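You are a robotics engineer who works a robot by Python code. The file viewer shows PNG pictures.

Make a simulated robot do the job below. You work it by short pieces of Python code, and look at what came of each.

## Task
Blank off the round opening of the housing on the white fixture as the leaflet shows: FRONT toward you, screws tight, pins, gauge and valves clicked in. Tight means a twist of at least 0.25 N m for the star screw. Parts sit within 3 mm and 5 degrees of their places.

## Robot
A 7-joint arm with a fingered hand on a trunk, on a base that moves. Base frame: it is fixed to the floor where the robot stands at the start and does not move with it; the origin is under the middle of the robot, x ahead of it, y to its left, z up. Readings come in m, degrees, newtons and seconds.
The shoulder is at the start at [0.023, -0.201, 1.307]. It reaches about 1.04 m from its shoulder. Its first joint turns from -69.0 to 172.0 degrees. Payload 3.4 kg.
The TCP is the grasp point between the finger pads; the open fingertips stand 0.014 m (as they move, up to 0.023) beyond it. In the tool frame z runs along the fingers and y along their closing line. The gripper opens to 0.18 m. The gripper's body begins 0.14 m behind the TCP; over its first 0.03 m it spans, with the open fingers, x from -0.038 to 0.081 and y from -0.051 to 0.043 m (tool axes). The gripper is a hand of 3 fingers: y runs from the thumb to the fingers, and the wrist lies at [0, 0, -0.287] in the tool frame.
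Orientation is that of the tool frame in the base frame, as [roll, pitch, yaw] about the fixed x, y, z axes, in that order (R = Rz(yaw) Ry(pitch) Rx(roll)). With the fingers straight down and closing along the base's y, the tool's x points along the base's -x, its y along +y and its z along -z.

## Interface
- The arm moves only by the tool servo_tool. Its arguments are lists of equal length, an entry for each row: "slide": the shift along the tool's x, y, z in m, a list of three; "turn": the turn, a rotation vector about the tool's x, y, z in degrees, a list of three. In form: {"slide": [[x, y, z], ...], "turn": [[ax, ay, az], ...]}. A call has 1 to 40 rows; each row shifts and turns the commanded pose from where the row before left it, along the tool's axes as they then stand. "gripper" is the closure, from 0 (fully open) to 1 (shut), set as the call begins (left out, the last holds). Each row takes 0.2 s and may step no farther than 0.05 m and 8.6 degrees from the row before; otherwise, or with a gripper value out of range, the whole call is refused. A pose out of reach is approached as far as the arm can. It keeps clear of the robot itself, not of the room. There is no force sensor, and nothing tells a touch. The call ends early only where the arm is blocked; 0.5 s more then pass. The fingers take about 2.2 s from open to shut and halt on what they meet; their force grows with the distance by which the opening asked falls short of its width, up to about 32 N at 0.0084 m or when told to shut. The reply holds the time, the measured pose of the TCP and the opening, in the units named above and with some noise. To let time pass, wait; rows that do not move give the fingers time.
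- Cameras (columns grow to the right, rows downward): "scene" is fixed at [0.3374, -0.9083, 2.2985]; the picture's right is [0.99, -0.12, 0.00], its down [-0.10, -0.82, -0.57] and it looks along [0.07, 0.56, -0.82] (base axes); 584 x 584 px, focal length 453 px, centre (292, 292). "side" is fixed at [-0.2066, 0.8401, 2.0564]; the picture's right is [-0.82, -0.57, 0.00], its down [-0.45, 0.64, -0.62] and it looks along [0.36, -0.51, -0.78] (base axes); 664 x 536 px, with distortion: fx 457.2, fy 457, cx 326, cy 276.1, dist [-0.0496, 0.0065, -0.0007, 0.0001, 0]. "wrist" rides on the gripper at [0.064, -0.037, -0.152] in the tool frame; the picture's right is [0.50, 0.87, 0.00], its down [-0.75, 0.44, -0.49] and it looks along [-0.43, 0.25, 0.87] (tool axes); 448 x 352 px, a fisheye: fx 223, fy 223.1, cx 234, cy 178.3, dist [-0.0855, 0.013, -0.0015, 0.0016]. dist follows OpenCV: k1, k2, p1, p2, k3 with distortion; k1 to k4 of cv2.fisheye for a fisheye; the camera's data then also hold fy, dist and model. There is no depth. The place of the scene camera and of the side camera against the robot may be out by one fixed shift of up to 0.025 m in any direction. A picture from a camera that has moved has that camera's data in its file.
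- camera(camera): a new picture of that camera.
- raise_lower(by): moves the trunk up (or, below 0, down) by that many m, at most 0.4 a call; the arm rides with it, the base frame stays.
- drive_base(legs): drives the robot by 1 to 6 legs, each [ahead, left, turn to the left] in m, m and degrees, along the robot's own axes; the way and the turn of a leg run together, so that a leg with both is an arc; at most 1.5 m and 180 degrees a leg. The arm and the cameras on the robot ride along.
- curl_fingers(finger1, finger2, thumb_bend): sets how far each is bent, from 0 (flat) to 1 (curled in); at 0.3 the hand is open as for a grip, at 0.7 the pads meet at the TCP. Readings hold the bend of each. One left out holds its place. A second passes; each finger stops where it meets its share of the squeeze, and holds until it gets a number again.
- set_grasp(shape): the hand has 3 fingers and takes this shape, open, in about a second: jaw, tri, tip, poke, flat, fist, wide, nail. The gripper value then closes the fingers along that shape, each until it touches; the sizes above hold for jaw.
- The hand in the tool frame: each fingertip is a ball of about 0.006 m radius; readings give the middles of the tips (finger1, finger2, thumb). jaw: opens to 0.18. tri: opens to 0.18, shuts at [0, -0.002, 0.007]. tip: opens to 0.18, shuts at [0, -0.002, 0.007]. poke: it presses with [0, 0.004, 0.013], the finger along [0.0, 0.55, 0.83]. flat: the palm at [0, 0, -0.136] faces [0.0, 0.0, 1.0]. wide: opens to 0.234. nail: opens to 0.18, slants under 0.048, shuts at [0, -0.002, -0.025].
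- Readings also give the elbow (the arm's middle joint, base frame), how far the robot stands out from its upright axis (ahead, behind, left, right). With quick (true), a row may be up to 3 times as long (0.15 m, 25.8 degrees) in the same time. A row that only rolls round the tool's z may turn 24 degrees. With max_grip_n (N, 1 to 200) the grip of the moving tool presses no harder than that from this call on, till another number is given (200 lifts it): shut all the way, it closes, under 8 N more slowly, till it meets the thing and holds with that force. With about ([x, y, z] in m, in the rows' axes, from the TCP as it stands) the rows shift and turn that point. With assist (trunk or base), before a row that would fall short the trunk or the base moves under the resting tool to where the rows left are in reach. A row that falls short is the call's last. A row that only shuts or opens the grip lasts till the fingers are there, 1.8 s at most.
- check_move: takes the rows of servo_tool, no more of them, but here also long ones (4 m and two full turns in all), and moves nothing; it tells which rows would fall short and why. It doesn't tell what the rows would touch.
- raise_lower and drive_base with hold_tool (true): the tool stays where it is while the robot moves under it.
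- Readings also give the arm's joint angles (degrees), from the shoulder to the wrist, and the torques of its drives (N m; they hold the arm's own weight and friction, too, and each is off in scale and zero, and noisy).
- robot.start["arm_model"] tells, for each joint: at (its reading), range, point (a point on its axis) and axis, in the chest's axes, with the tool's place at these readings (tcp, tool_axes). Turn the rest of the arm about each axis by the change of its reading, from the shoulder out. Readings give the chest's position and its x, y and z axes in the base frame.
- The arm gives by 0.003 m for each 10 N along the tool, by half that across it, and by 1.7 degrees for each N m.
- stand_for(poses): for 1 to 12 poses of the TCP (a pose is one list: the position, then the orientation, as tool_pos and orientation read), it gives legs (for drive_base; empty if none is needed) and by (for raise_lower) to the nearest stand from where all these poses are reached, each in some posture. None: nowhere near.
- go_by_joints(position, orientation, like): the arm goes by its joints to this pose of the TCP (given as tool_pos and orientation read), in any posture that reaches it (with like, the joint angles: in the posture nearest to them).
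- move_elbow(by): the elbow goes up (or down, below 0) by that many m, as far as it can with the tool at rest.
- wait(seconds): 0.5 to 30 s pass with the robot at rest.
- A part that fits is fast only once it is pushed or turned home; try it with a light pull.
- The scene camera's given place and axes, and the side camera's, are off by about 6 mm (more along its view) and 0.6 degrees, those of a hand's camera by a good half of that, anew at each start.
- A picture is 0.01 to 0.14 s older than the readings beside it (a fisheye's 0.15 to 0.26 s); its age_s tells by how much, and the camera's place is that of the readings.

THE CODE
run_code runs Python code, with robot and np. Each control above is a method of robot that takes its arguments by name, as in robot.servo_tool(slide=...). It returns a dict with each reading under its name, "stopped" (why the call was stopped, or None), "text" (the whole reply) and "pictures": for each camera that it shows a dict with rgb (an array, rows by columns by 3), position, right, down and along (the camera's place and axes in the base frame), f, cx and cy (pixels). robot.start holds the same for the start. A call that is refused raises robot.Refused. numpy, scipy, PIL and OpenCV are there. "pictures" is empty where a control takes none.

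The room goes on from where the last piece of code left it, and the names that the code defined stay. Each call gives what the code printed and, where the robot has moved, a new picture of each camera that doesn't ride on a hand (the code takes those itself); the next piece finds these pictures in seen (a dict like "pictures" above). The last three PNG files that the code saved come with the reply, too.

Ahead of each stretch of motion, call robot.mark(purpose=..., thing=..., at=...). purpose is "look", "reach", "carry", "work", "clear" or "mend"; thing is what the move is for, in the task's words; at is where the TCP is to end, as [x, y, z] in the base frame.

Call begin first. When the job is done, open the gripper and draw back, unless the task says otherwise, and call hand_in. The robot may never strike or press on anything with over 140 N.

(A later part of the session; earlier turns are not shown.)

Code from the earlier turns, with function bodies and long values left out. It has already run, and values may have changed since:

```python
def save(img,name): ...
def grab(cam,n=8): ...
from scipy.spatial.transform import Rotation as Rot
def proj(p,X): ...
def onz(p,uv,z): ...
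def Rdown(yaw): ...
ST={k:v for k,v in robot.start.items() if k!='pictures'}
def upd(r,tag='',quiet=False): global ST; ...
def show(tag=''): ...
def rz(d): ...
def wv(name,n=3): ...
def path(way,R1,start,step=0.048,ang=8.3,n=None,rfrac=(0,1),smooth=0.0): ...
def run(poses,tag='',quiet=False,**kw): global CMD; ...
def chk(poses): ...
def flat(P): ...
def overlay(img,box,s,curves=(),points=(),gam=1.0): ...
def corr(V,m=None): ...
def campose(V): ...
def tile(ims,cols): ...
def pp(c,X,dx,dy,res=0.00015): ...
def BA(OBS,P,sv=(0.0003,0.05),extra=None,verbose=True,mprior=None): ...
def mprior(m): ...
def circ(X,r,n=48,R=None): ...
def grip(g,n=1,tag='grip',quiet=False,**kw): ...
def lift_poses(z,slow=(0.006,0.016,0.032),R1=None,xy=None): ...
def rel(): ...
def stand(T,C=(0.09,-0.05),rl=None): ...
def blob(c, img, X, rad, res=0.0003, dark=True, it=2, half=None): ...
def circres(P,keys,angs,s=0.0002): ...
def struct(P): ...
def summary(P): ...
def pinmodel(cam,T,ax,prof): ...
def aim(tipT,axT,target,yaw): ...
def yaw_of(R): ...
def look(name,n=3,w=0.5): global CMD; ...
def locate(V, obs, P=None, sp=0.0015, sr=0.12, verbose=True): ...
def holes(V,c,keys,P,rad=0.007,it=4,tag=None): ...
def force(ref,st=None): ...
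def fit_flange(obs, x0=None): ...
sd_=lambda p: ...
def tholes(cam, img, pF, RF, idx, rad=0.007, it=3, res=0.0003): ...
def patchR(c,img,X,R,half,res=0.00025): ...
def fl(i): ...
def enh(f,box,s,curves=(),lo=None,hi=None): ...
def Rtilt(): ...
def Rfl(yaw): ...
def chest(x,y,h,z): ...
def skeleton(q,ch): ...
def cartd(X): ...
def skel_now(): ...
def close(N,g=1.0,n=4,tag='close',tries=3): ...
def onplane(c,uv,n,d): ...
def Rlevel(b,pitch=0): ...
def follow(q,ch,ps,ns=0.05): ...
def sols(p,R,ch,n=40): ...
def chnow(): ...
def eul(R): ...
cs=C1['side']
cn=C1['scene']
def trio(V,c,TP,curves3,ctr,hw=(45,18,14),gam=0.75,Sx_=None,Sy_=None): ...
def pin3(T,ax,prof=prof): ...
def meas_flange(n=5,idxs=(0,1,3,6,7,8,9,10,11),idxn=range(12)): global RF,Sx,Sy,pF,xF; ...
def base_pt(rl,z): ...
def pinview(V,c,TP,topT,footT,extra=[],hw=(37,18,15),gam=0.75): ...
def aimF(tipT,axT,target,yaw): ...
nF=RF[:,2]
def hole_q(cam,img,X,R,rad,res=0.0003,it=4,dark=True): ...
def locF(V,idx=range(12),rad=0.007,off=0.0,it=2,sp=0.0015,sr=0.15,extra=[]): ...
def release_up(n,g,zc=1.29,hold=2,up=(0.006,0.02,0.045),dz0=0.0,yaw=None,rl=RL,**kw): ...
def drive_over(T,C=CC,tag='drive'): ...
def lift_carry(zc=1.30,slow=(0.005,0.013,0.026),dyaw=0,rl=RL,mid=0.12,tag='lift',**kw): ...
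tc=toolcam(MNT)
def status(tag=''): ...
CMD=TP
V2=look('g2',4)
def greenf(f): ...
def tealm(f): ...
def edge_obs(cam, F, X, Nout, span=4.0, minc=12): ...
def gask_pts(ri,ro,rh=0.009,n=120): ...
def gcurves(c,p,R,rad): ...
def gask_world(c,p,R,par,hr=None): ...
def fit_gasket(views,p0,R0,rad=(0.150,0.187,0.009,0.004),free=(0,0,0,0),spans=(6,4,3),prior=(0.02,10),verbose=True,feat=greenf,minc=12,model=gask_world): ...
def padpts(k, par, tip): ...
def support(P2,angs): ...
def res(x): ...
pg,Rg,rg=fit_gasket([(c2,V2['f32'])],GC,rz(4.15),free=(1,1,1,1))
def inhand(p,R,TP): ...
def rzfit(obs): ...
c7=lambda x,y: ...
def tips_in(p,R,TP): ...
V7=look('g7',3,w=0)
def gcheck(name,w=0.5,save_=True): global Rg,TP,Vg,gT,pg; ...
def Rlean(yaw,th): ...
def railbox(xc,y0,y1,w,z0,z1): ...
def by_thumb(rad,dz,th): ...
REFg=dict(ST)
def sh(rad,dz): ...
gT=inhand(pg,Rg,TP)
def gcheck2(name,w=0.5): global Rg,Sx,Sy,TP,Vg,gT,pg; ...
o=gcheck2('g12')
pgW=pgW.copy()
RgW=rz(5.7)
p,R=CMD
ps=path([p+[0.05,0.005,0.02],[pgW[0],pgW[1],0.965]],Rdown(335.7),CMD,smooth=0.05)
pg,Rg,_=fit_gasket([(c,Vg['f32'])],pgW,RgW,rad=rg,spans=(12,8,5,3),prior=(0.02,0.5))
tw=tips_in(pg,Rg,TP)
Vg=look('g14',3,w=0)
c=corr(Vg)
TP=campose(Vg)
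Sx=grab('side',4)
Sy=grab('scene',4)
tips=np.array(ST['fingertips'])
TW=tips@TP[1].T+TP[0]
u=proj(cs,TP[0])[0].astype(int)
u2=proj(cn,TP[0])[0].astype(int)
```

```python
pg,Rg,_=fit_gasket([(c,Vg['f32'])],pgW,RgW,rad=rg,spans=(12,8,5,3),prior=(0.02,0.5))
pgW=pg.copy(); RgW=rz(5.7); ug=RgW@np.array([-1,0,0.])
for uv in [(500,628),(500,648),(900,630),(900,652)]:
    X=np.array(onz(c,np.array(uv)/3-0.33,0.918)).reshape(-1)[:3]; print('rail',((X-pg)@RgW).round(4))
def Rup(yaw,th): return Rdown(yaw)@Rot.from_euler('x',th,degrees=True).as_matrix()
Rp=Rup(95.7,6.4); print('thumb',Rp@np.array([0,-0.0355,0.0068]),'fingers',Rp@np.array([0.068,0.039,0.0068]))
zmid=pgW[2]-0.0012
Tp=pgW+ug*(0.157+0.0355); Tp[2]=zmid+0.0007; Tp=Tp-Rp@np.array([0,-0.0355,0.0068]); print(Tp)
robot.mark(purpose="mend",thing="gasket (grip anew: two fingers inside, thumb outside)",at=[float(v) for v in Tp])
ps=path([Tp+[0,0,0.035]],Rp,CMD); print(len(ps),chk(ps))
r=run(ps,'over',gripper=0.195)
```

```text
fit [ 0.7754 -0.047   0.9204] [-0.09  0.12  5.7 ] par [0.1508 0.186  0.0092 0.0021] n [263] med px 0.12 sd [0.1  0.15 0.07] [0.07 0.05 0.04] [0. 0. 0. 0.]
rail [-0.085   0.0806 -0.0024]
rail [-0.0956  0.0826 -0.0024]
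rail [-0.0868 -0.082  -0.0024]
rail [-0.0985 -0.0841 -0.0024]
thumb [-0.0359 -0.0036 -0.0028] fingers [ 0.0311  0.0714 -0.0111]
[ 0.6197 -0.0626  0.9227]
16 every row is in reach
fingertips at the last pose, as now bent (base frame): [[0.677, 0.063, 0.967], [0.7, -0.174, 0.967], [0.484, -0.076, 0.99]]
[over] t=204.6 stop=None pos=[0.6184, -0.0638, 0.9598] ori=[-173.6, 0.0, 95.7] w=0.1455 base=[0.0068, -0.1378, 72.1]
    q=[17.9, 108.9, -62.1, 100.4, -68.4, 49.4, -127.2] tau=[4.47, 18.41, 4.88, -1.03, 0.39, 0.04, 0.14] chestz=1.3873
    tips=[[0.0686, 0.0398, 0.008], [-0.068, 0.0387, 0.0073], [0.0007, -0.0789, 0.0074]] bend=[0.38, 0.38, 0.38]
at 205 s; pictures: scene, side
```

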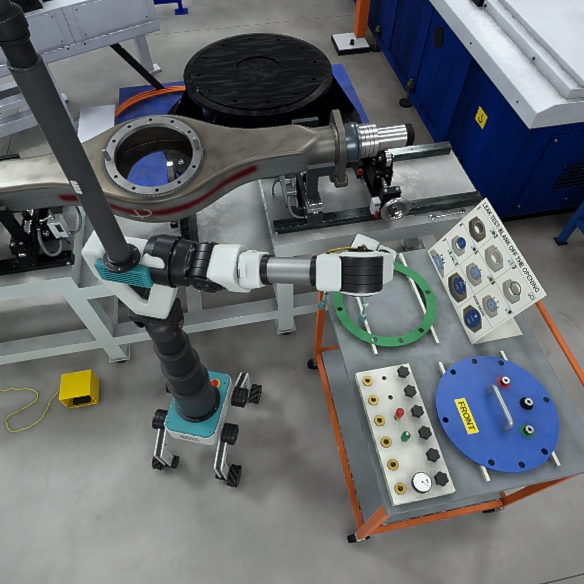

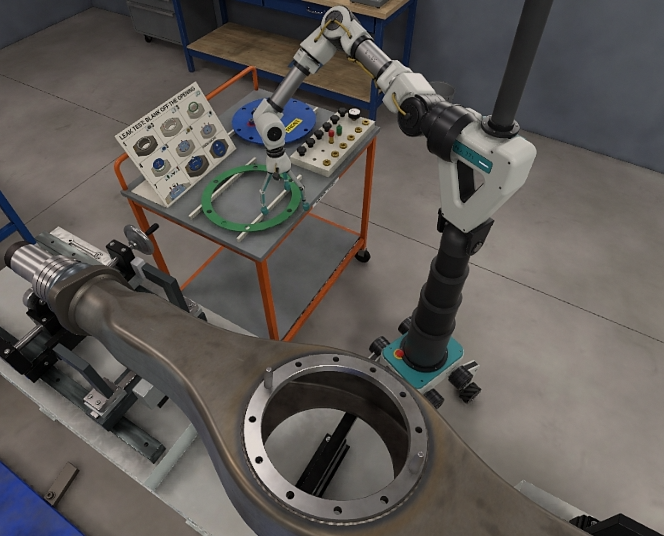

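```python
def gfit(name,w=0.5,prior=(0.02,0.5),p0=None,R0=None):
    global Vg,c,TP,pg,Rg,tw
    Vg=look(name,3,w=w); c=corr(Vg); TP=campose(Vg)
    pg,Rg,_=fit_gasket([(c,Vg['f32'])],pgW if p0 is None else p0,RgW if R0 is None else R0,rad=rg,spans=(12,8,5,3),prior=prior); tw=tips_in(pg,Rg,TP)
    print('TCP in gasket frame',((TP[0]-pg)@Rg).round(4))
    save(overlay(Vg['rgb'],(0,0,448,352),3,gcurves(c,pg,Rg,rg)),'a.png')
gfit('g15',w=0)
want=(Tp-pgW)@RgW; print('want',want)
```

```text
fit [ 0.7739 -0.0453  0.9216] [ 0.04 -0.14  6.07] par [0.1508 0.186  0.0092 0.0021] n [272] med px 0.07 sd [0.05 0.08 0.09] [0.05 0.05 0.04] [0. 0. 0. 0.]
tips in gasket frame [[-0.1174  0.0674  0.0259]
 [-0.1191 -0.0692  0.0269]
 [-0.2356  0.0002  0.0399]] radius [0.1354 0.1378 0.2356] tcp [ 0.6184 -0.0629  0.9596]
TCP in gasket frame [-0.1564 -0.001   0.0384]
want [-0.1565  0.      0.0023]
at 205 s; pictures: a.png
```

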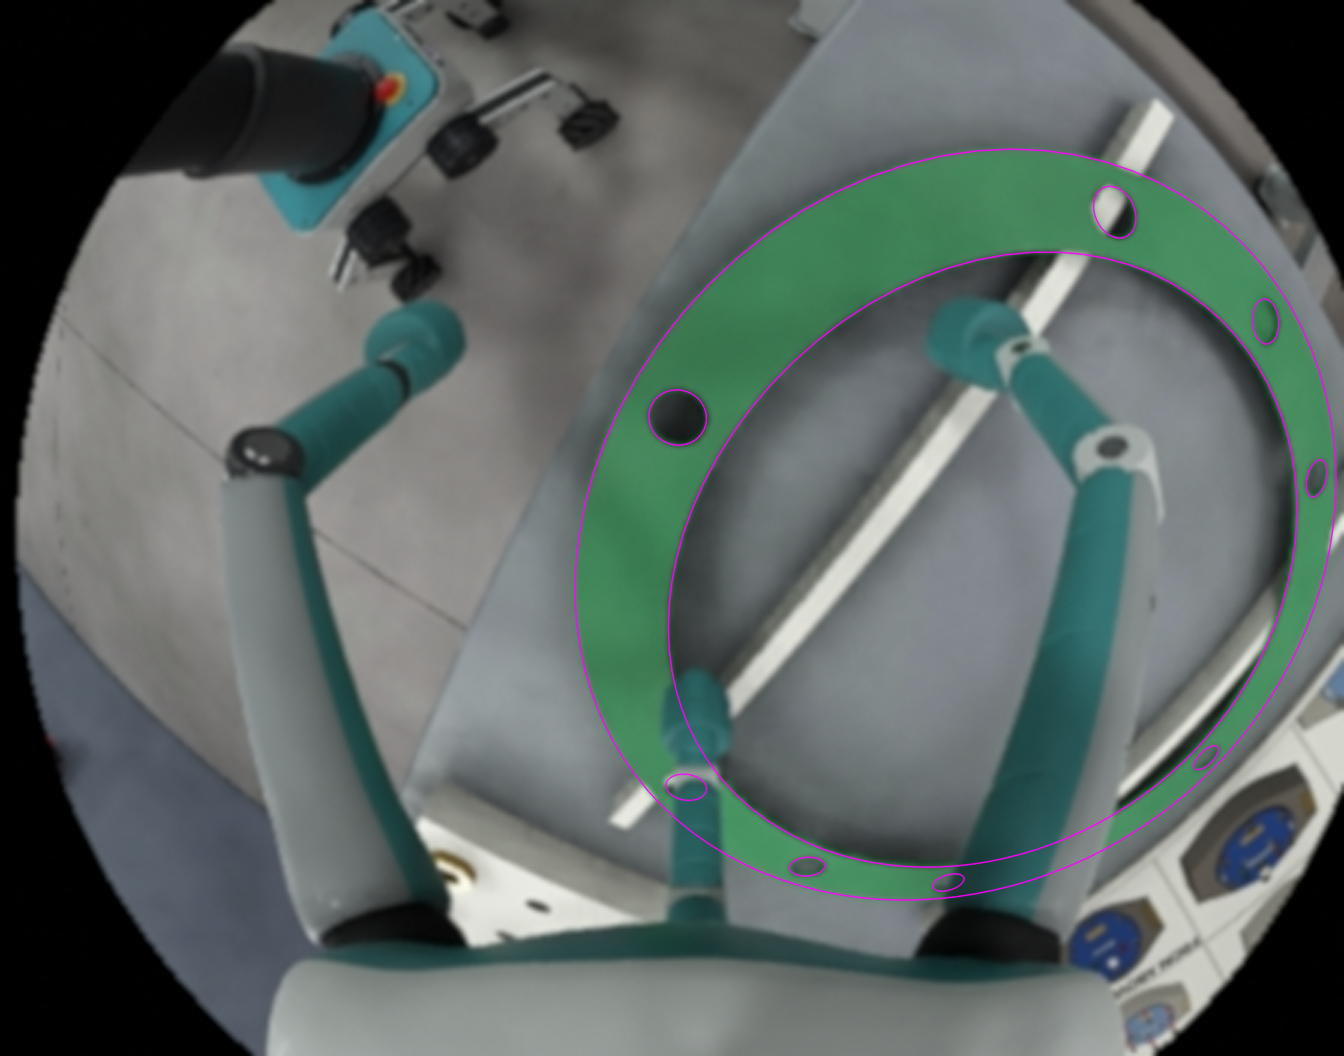

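```python
REFg=dict(ST)
want=np.array([-0.1557,0,0.0023])
d=Rg@(want-(TP[0]-pg)@Rg); p,R=CMD
R1=rz(0.3)@R
r=run([(p+d*[1,1,k],R1) for k in (0.3,0.6,0.85,1.0)],'down')
pgW,RgW=pg.copy(),Rg.copy()
gfit('g16'); print(force(REFg))
print('thumb at contact',((TP[0]+TP[1]@np.array([0,-0.0365,0.0068])-pg)@Rg).round(4))
```

```text
[down] t=205.7 stop=None pos=[0.6193, -0.0616, 0.9237] ori=[-173.6, 0.0, 95.6] w=0.1455 base=[0.0068, -0.1377, 72.1]
    q=[16.4, 104.8, -62.6, 97.7, -70.7, 47.4, -126.4] tau=[3.93, 17.9, 5.25, -0.44, 0.2, 0.04, 0.22] chestz=1.3873
    tips=[[0.0686, 0.0398, 0.008], [-0.068, 0.0387, 0.0073], [0.0007, -0.0789, 0.0074]] bend=[0.38, 0.38, 0.38]
fit [ 0.7757 -0.0474  0.9212] [-0.01 -0.2   5.75] par [0.1508 0.186  0.0092 0.0021] n [238] med px 0.09 sd [0.05 0.08 0.08] [0.05 0.04 0.04] [0. 0. 0. 0.]
tips in gasket frame [[-0.1182  0.0691 -0.0098]
 [-0.1192 -0.0675 -0.0087]
 [-0.236   0.0012  0.0046]] radius [0.1369 0.1369 0.236 ] tcp [ 0.6197 -0.0626  0.9235]
TCP in gasket frame [-0.1568  0.0005  0.0029]
[0.11 0.14 0.43 0.01 0.03 0.02]
thumb at contact [-0.1938  0.0005  0.0003]
at 206 s; pictures: scene, side, a.png
```

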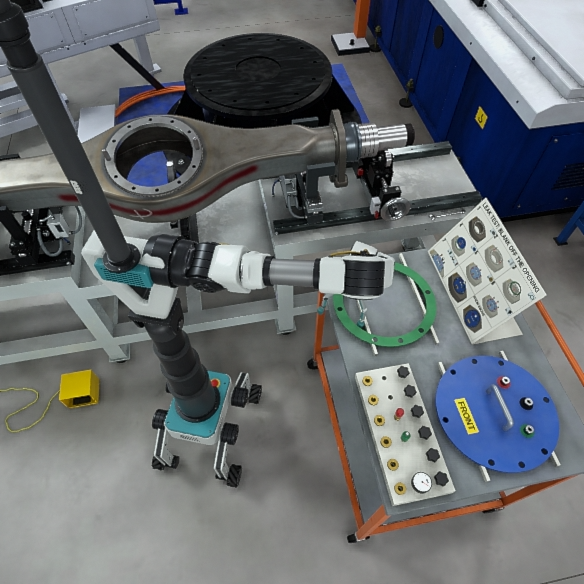

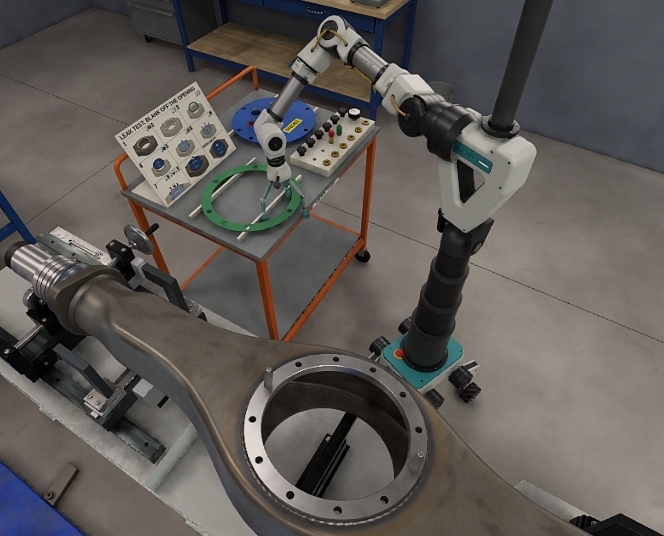

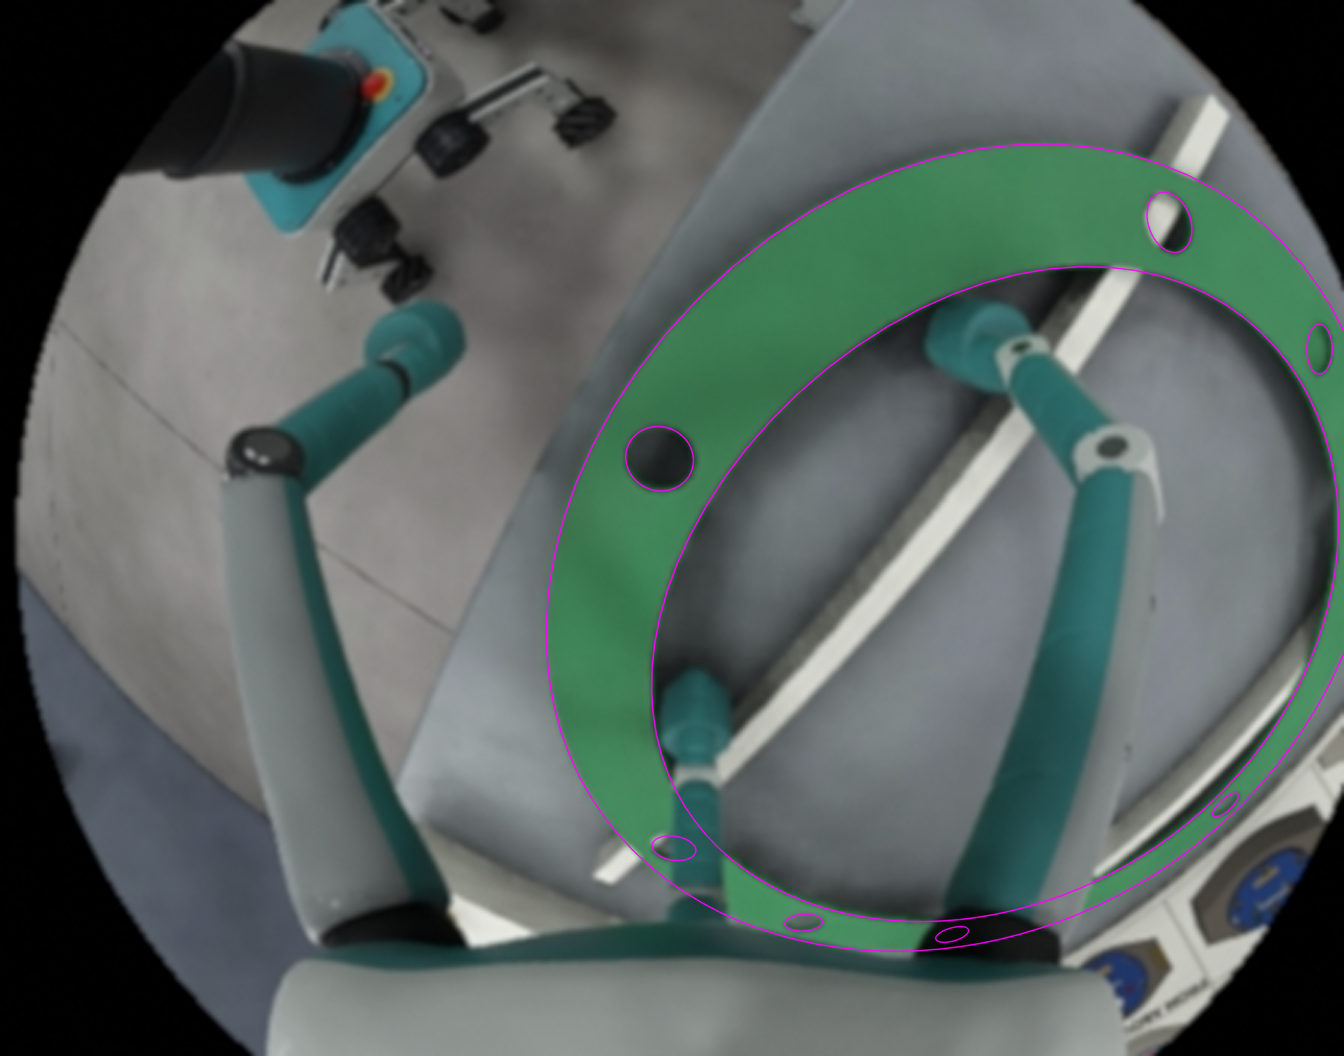

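```python
r=run([CMD],'set',quiet=True,max_grip_n=20)
r=upd(robot.curl_fingers(thumb_bend=0.665),'curl')
pgW,RgW=pg.copy(),Rg.copy()
gfit('g17',w=0,prior=(0.02,5)); print(force(REFg)); print(r['text'][:200])
```

```text
[curl] t=207.9 stop=None pos=[0.6198, -0.0618, 0.9243] ori=[-173.6, 0.0, 95.6] w=0.075 base=[0.0068, -0.1377, 72.1]
    q=[16.4, 104.8, -62.7, 97.7, -70.6, 47.3, -126.5] tau=[4.65, 18.46, 4.98, -0.88, 0.19, 0.0, 0.18] chestz=1.3873
    tips=[[0.068, 0.0407, 0.0067], [-0.0679, 0.0415, 0.007], [-0.0005, -0.0176, 0.0083]] bend=[0.38, 0.38, 0.65]
fit [ 0.7858 -0.0463  0.9213] [ 0.02 -0.24  5.74] par [0.1508 0.186  0.0092 0.0021] n [219] med px 0.1 sd [0.05 0.08 0.09] [0.05 0.04 0.04] [0. 0. 0. 0.]
tips in gasket frame [[-0.1271  0.0679 -0.009 ]
 [-0.1262 -0.068  -0.009 ]
 [-0.1851 -0.0006 -0.0036]] radius [0.1441 0.1434 0.1851] tcp [ 0.62   -0.0631  0.9232]
TCP in gasket frame [-0.1667 -0.0001  0.0026]
[-0.41  0.13  0.49  0.03  0.06  0.03]
time_s: 207.9
tool_pos: [0.6198, -0.0618, 0.9243]
orientation: [-173.6, 0.0, 95.6]
grip_width: 0.075
shape: fingers
bend: [0.38, 0.38, 0.65]
fingertips: [[0.068, 0.0407, 0.0067], [-0.0679, 0.0415, 0.0
at 208 s; pictures: scene, side, a.png
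```

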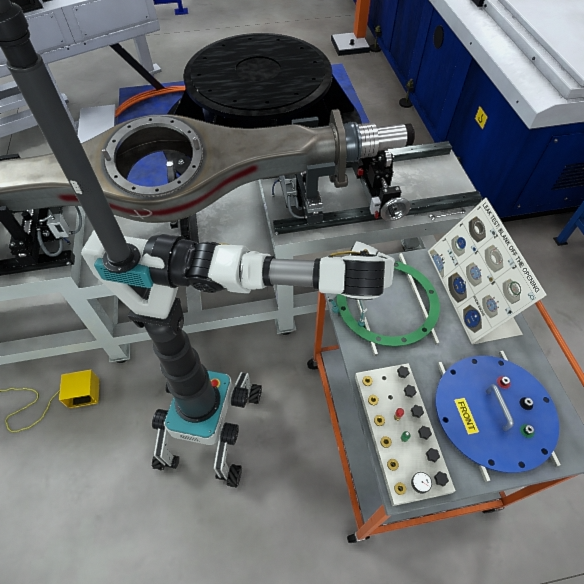

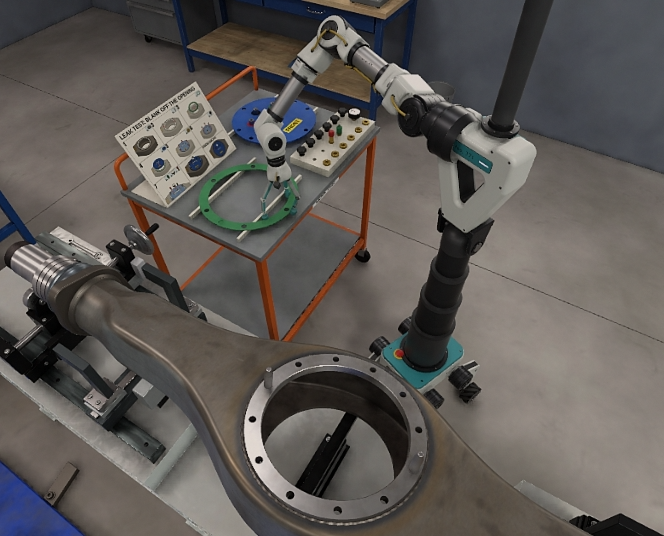

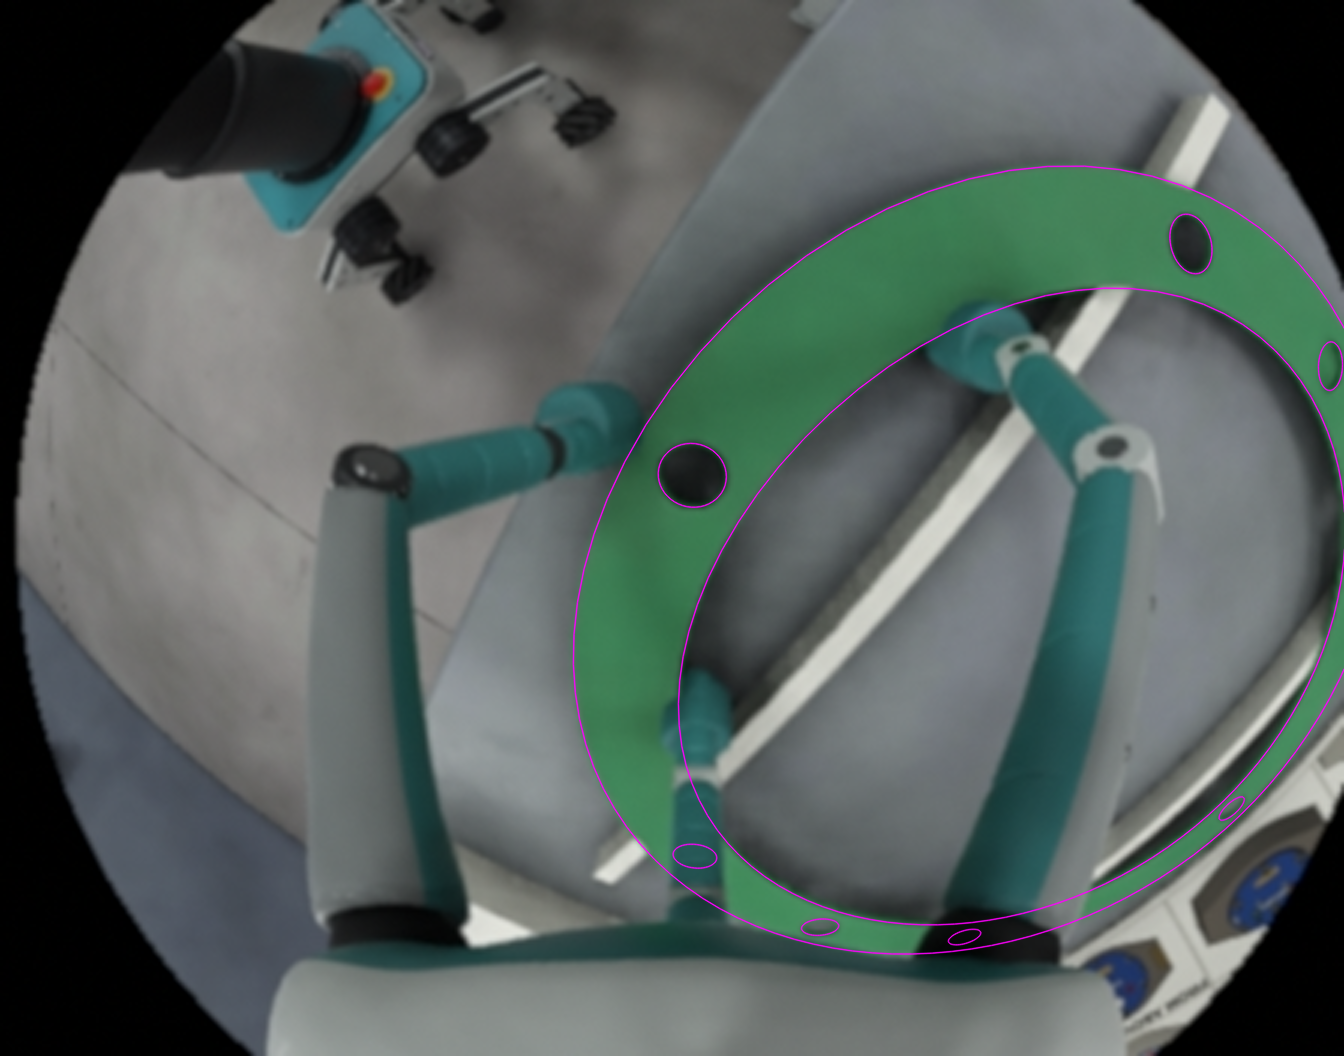

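```python
Vn=wv('g18',3); tips=np.array(ST['fingertips'])
ims=[overlay(Vn['rgb'],(165,115,235,175),10,[proj(tc,circ(tips[2],0.006,R=Rot.from_euler('y',90,degrees=True).as_matrix()))],points=[proj(tc,tips[2])[0]],gam=0.8),
     overlay(V7['rgb'],(165,115,235,175),10,points=[proj(tc,np.array([0,-0.0245,0.0069]))[0]],gam=0.8),
     overlay(V2['rgb'],(145,110,215,170),10,points=[proj(tc,np.array([0,-0.0416,0.0068]))[0]],gam=0.8),
     overlay(Vn['rgb'],(290,85,360,145),10,points=[proj(tc,tips[0])[0]],gam=0.8)]
save(tile(ims,2),'a.png')
print(Vn.keys(), Vn.get('age_s'))
rr=robot.camera(camera='wrist'); print(rr['text'][:400])
```

```text
dict_keys(['position', 'right', 'down', 'along', 'f', 'cx', 'cy', 'fy', 'dist', 'model', 'age_s', 'rgb', 'f32', 'r', 'st']) 0.208
taken
at 208 s; pictures: a.png
```

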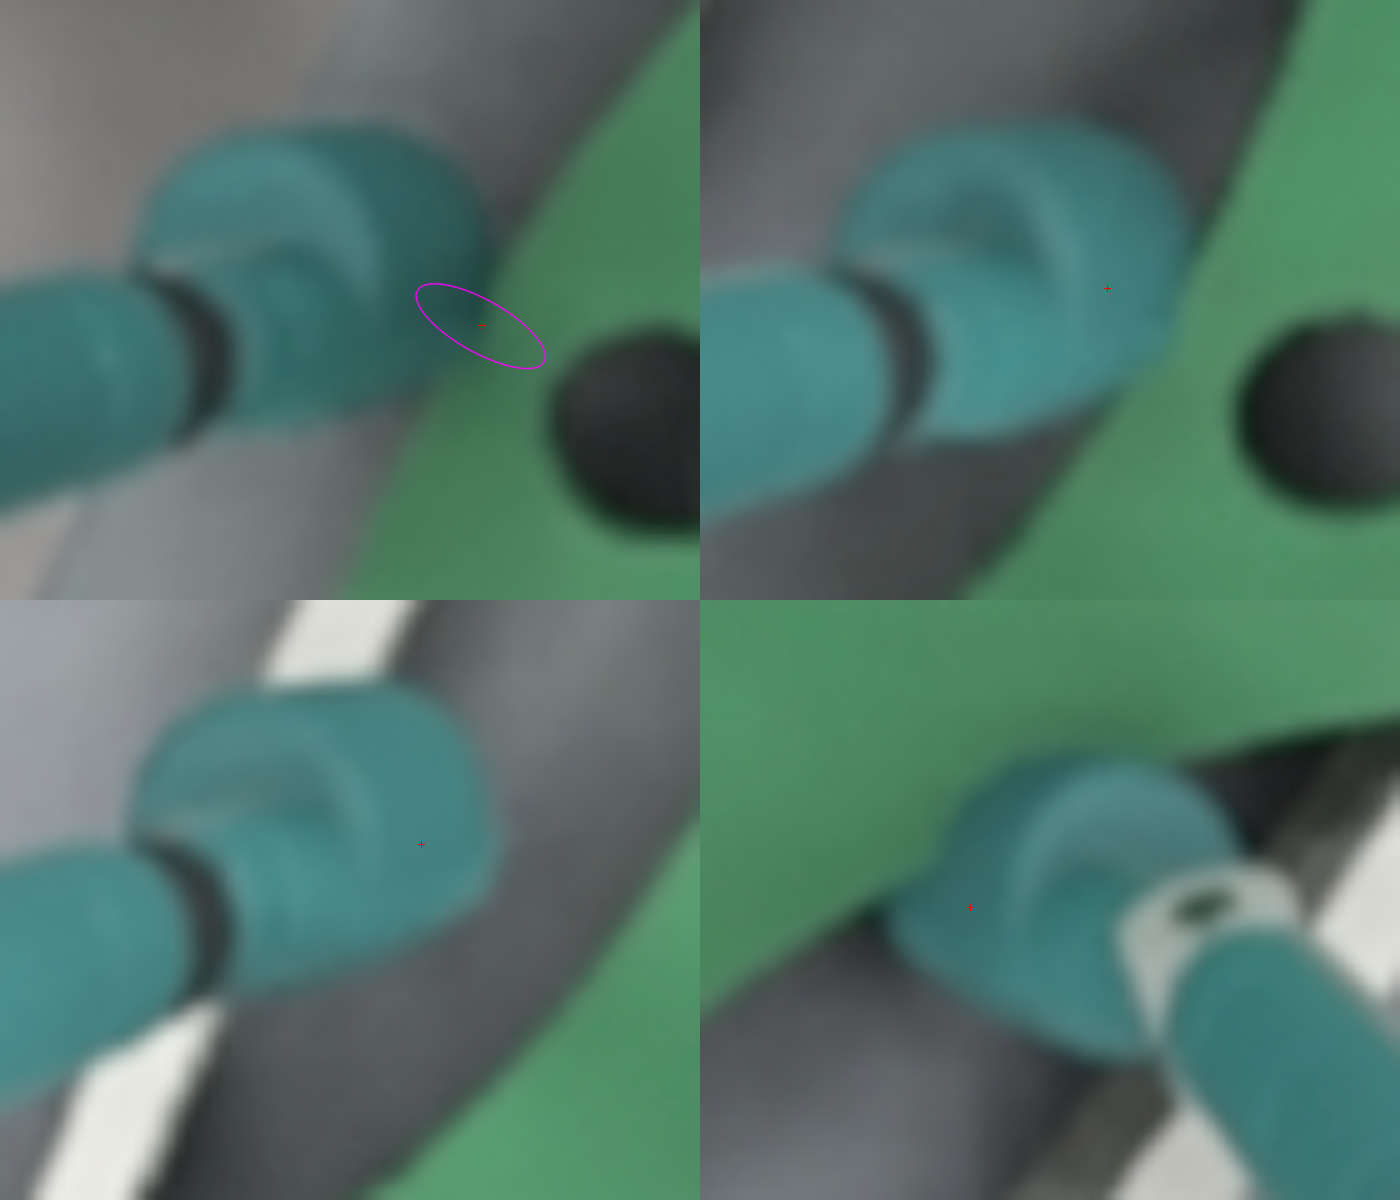

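```python
pgW,RgW=pg.copy(),Rg.copy()
gfit('g19',w=0.5,prior=(0.02,5)); show() if False else None
print(ST['fingertips'],ST['bend'],force(REFg))
tips=np.array(ST['fingertips'])
ims=[overlay(Vg['rgb'],(165,115,235,175),10,points=[proj(tc,tips[2])[0]],gam=0.8),
     overlay(Vg['rgb'],(290,85,360,145),10,points=[proj(tc,tips[0])[0]],gam=0.8)]
save(tile(ims,2),'b.png')
```

```text
fit [ 0.7926 -0.0465  0.9216] [ 0.07 -0.24  5.49] par [0.1508 0.186  0.0092 0.0021] n [216] med px 0.12 sd [0.05 0.08 0.1 ] [0.05 0.04 0.04] [0. 0. 0. 0.]
tips in gasket frame [[-0.1307  0.0666 -0.0095]
 [-0.1308 -0.0669 -0.0091]
 [-0.1879 -0.0001 -0.0025]] radius [0.1467 0.1469 0.1879] tcp [ 0.62   -0.0631  0.9235]
TCP in gasket frame [-0.1734 -0.0001  0.0026]
[[0.0665, 0.0441, 0.0069], [-0.067, 0.0434, 0.007], [0.0001, -0.0138, 0.0068]] [0.37, 0.37, 0.66] [-0.19  0.14  0.58  0.04  0.04  0.04]
at 208 s; pictures: scene, side, a.png, b.png
```

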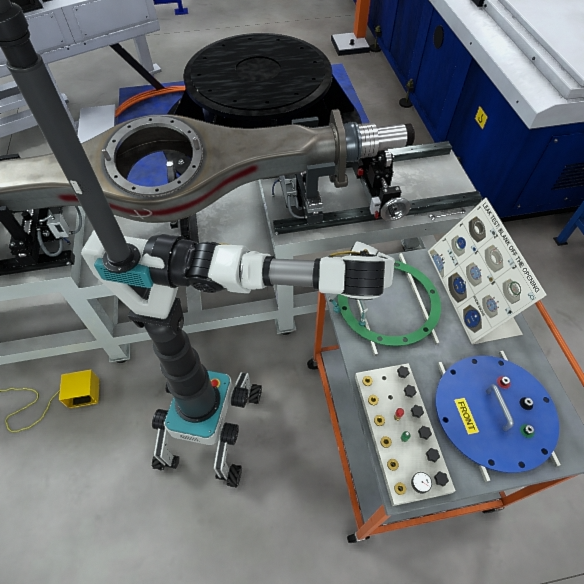

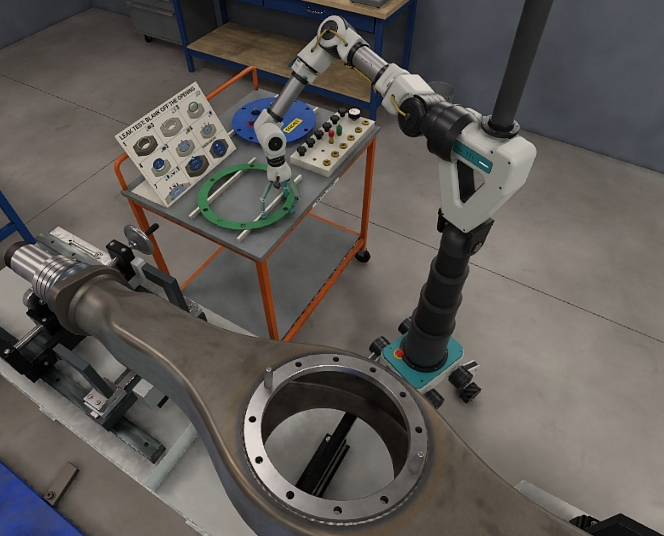

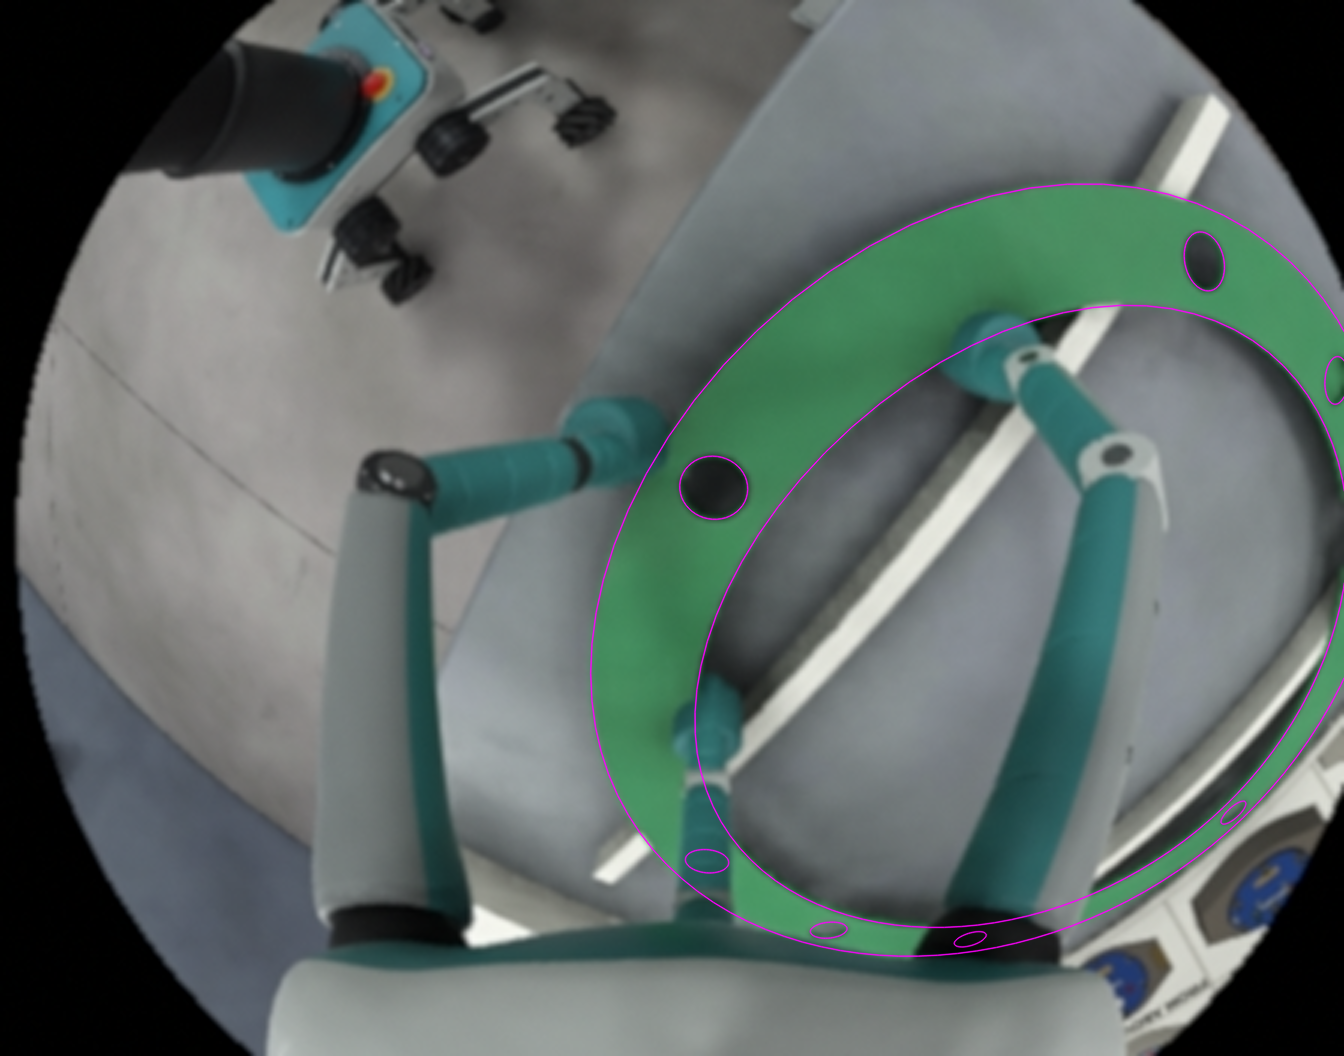

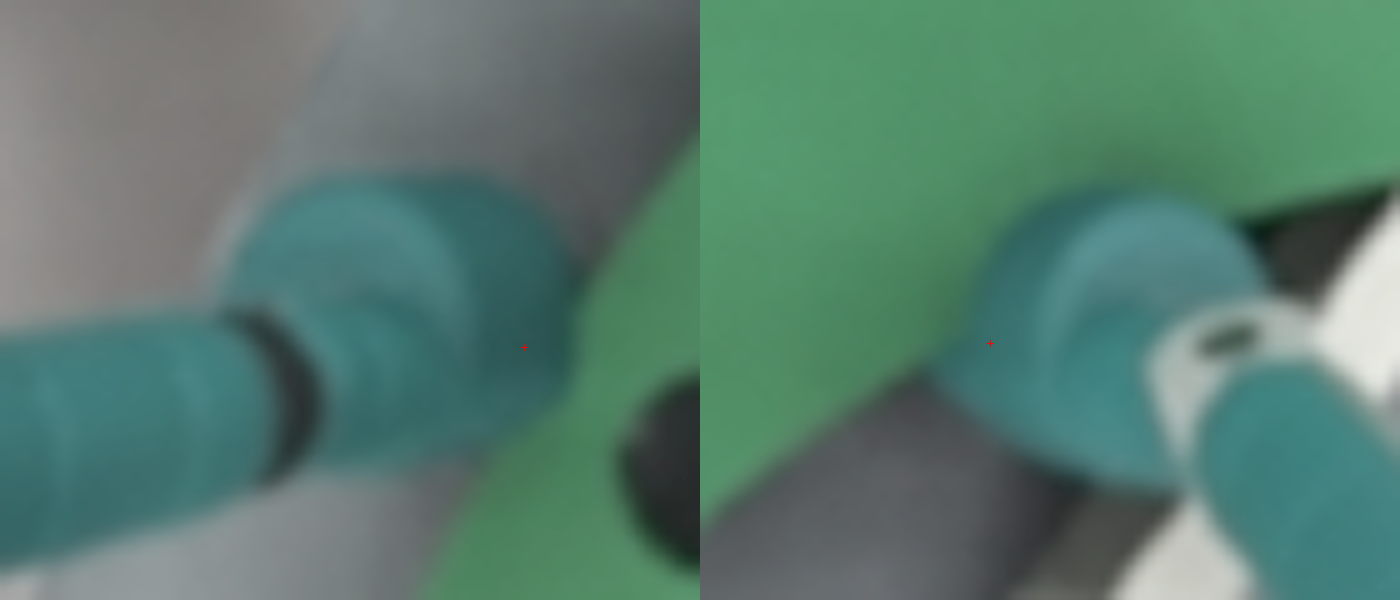

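```python
r=run([CMD]*2,'ease',max_grip_n=11)
pgW,RgW=pg.copy(),Rg.copy()
gfit('g20',w=0.5,prior=(0.02,5))
print(ST['fingertips'],ST['bend'],force(REFg))
```

```text
[ease] t=209.3 stop=None pos=[0.6185, -0.0628, 0.9238] ori=[-173.6, 0.1, 96.2] w=0.0744 base=[0.0068, -0.1377, 72.1]
    q=[16.4, 104.6, -62.6, 97.6, -70.7, 47.5, -126.8] tau=[4.59, 18.06, 4.84, -0.53, 0.09, -0.11, 0.19] chestz=1.3873
    tips=[[0.0675, 0.0408, 0.0085], [-0.0676, 0.041, 0.0083], [0.0007, -0.0179, 0.0079]] bend=[0.38, 0.38, 0.67]
fit [ 0.7878 -0.0447  0.9214] [ 0.02 -0.29  5.87] par [0.1508 0.186  0.0092 0.0021] n [215] med px 0.12 sd [0.05 0.08 0.09] [0.05 0.04 0.05] [0. 0. 0. 0.]
tips in gasket frame [[-0.1309  0.0683 -0.0108]
 [-0.1302 -0.0674 -0.0106]
 [-0.1907  0.0003 -0.0029]] radius [0.1477 0.1466 0.1907] tcp [ 0.6184 -0.0621  0.9228]
TCP in gasket frame [-0.1703  0.0001  0.0022]
[[0.0681, 0.0409, 0.0081], [-0.0676, 0.041, 0.0083], [0.0004, -0.0197, 0.0075]] [0.38, 0.38, 0.64] [0.7  0.24 0.73 0.07 0.09 0.05]
at 210 s; pictures: scene, side, a.png
```

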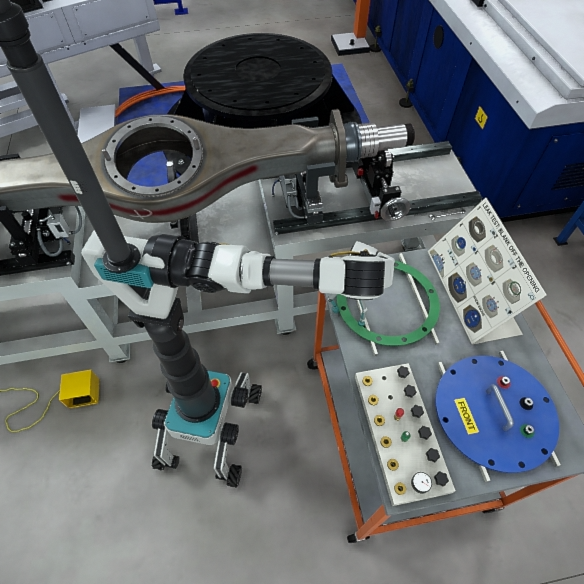

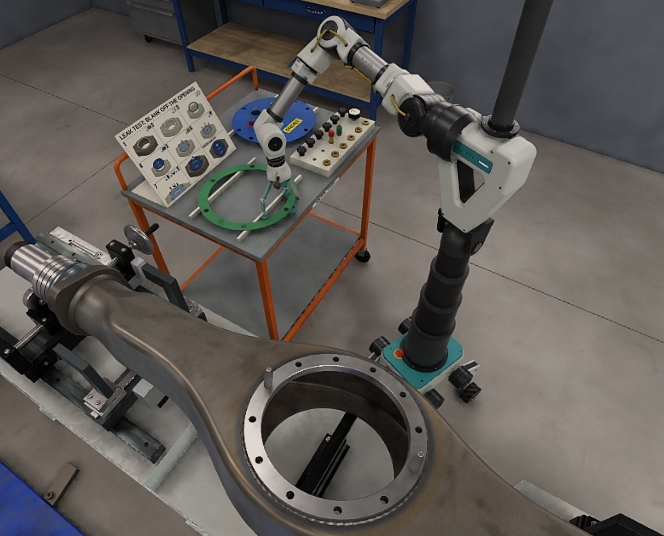

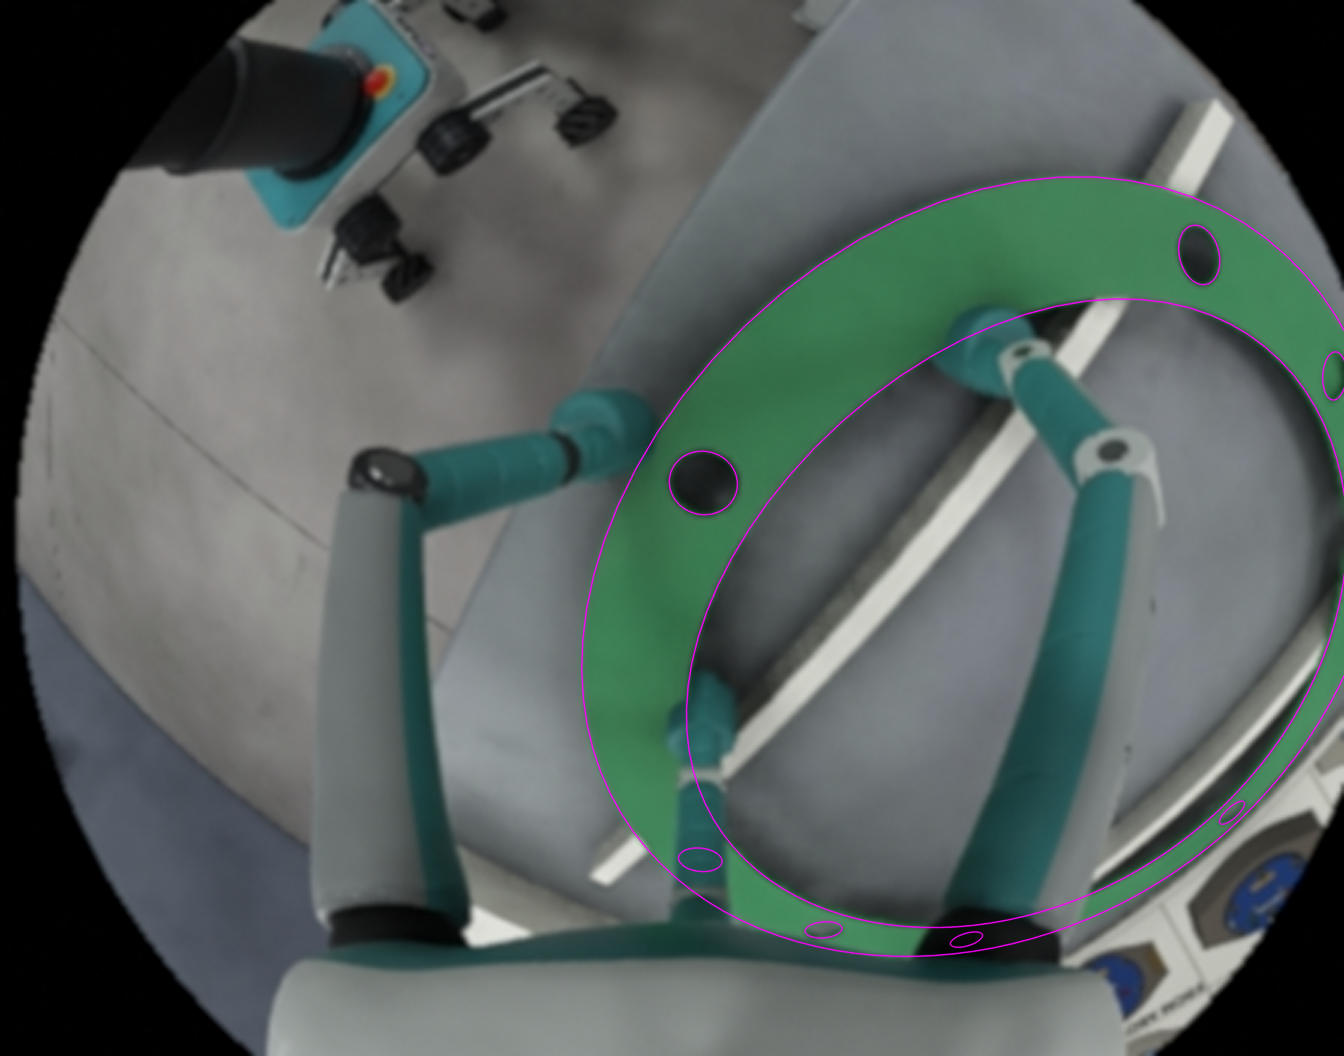

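```python
gT=inhand(pg,Rg,TP); print(gT[0],Rot.from_matrix(gT[1]).as_euler('xyz',degrees=True))
robot.mark(purpose="carry",thing="gasket",at=[float(v) for v in fl(9)+nF*0.02])
p,R=CMD
r=run([(p+[0,0,d],R) for d in (0.002,0.006,0.012,0.019,0.025)],'lift')
gfit('g21',prior=(0.03,10),p0=CMD[0]+CMD[1]@gT[0]-[0,0,0.008],R0=CMD[1]@gT[1])
g2=inhand(pg,Rg,TP); print(g2[0],Rot.from_matrix(g2[1]).as_euler('xyz',degrees=True)); print(ST['fingertips'],ST['bend'],force(REFg))
```

```text
[-0.0009  0.1694 -0.0177] [-179.7809    6.7144   90.2874]
[lift] t=211.3 stop=None pos=[0.6203, -0.0616, 0.9486] ori=[-173.5, 0.1, 96.2] w=0.0739 base=[0.0068, -0.1377, 72.1]
    q=[17.4, 107.5, -62.0, 99.3, -69.0, 49.1, -127.5] tau=[4.87, 18.7, 5.18, -0.41, 0.41, 0.26, 0.18] chestz=1.3873
    tips=[[0.0674, 0.0421, 0.0082], [-0.0683, 0.0423, 0.0073], [-0.0008, -0.0148, 0.007]] bend=[0.37, 0.37, 0.66]
fit [ 0.7899 -0.0437  0.9334] [-0.02  5.24  6.01] par [0.1508 0.186  0.0092 0.0021] n [231] med px 0.1 sd [0.05 0.08 0.09] [0.05 0.04 0.05] [0. 0. 0. 0.]
tips in gasket frame [[-0.1306  0.0673 -0.0094]
 [-0.1299 -0.0684 -0.008 ]
 [-0.1872 -0.0011 -0.0066]] radius [0.1469 0.1468 0.1872] tcp [ 0.6193 -0.0619  0.9491]
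TCP in gasket frame [-0.1723 -0.0003  0.    ]
[-0.0004  0.1722 -0.004 ] [-179.7874    1.3301   90.2153]
[[0.0674, 0.0421, 0.0082], [-0.0683, 0.0423, 0.0073], [-0.0008, -0.0148, 0.007]] [0.37, 0.37, 0.66] [0.09 0.17 0.19 0.05 0.04 0.07]
at 212 s; pictures: scene, side, a.png
```

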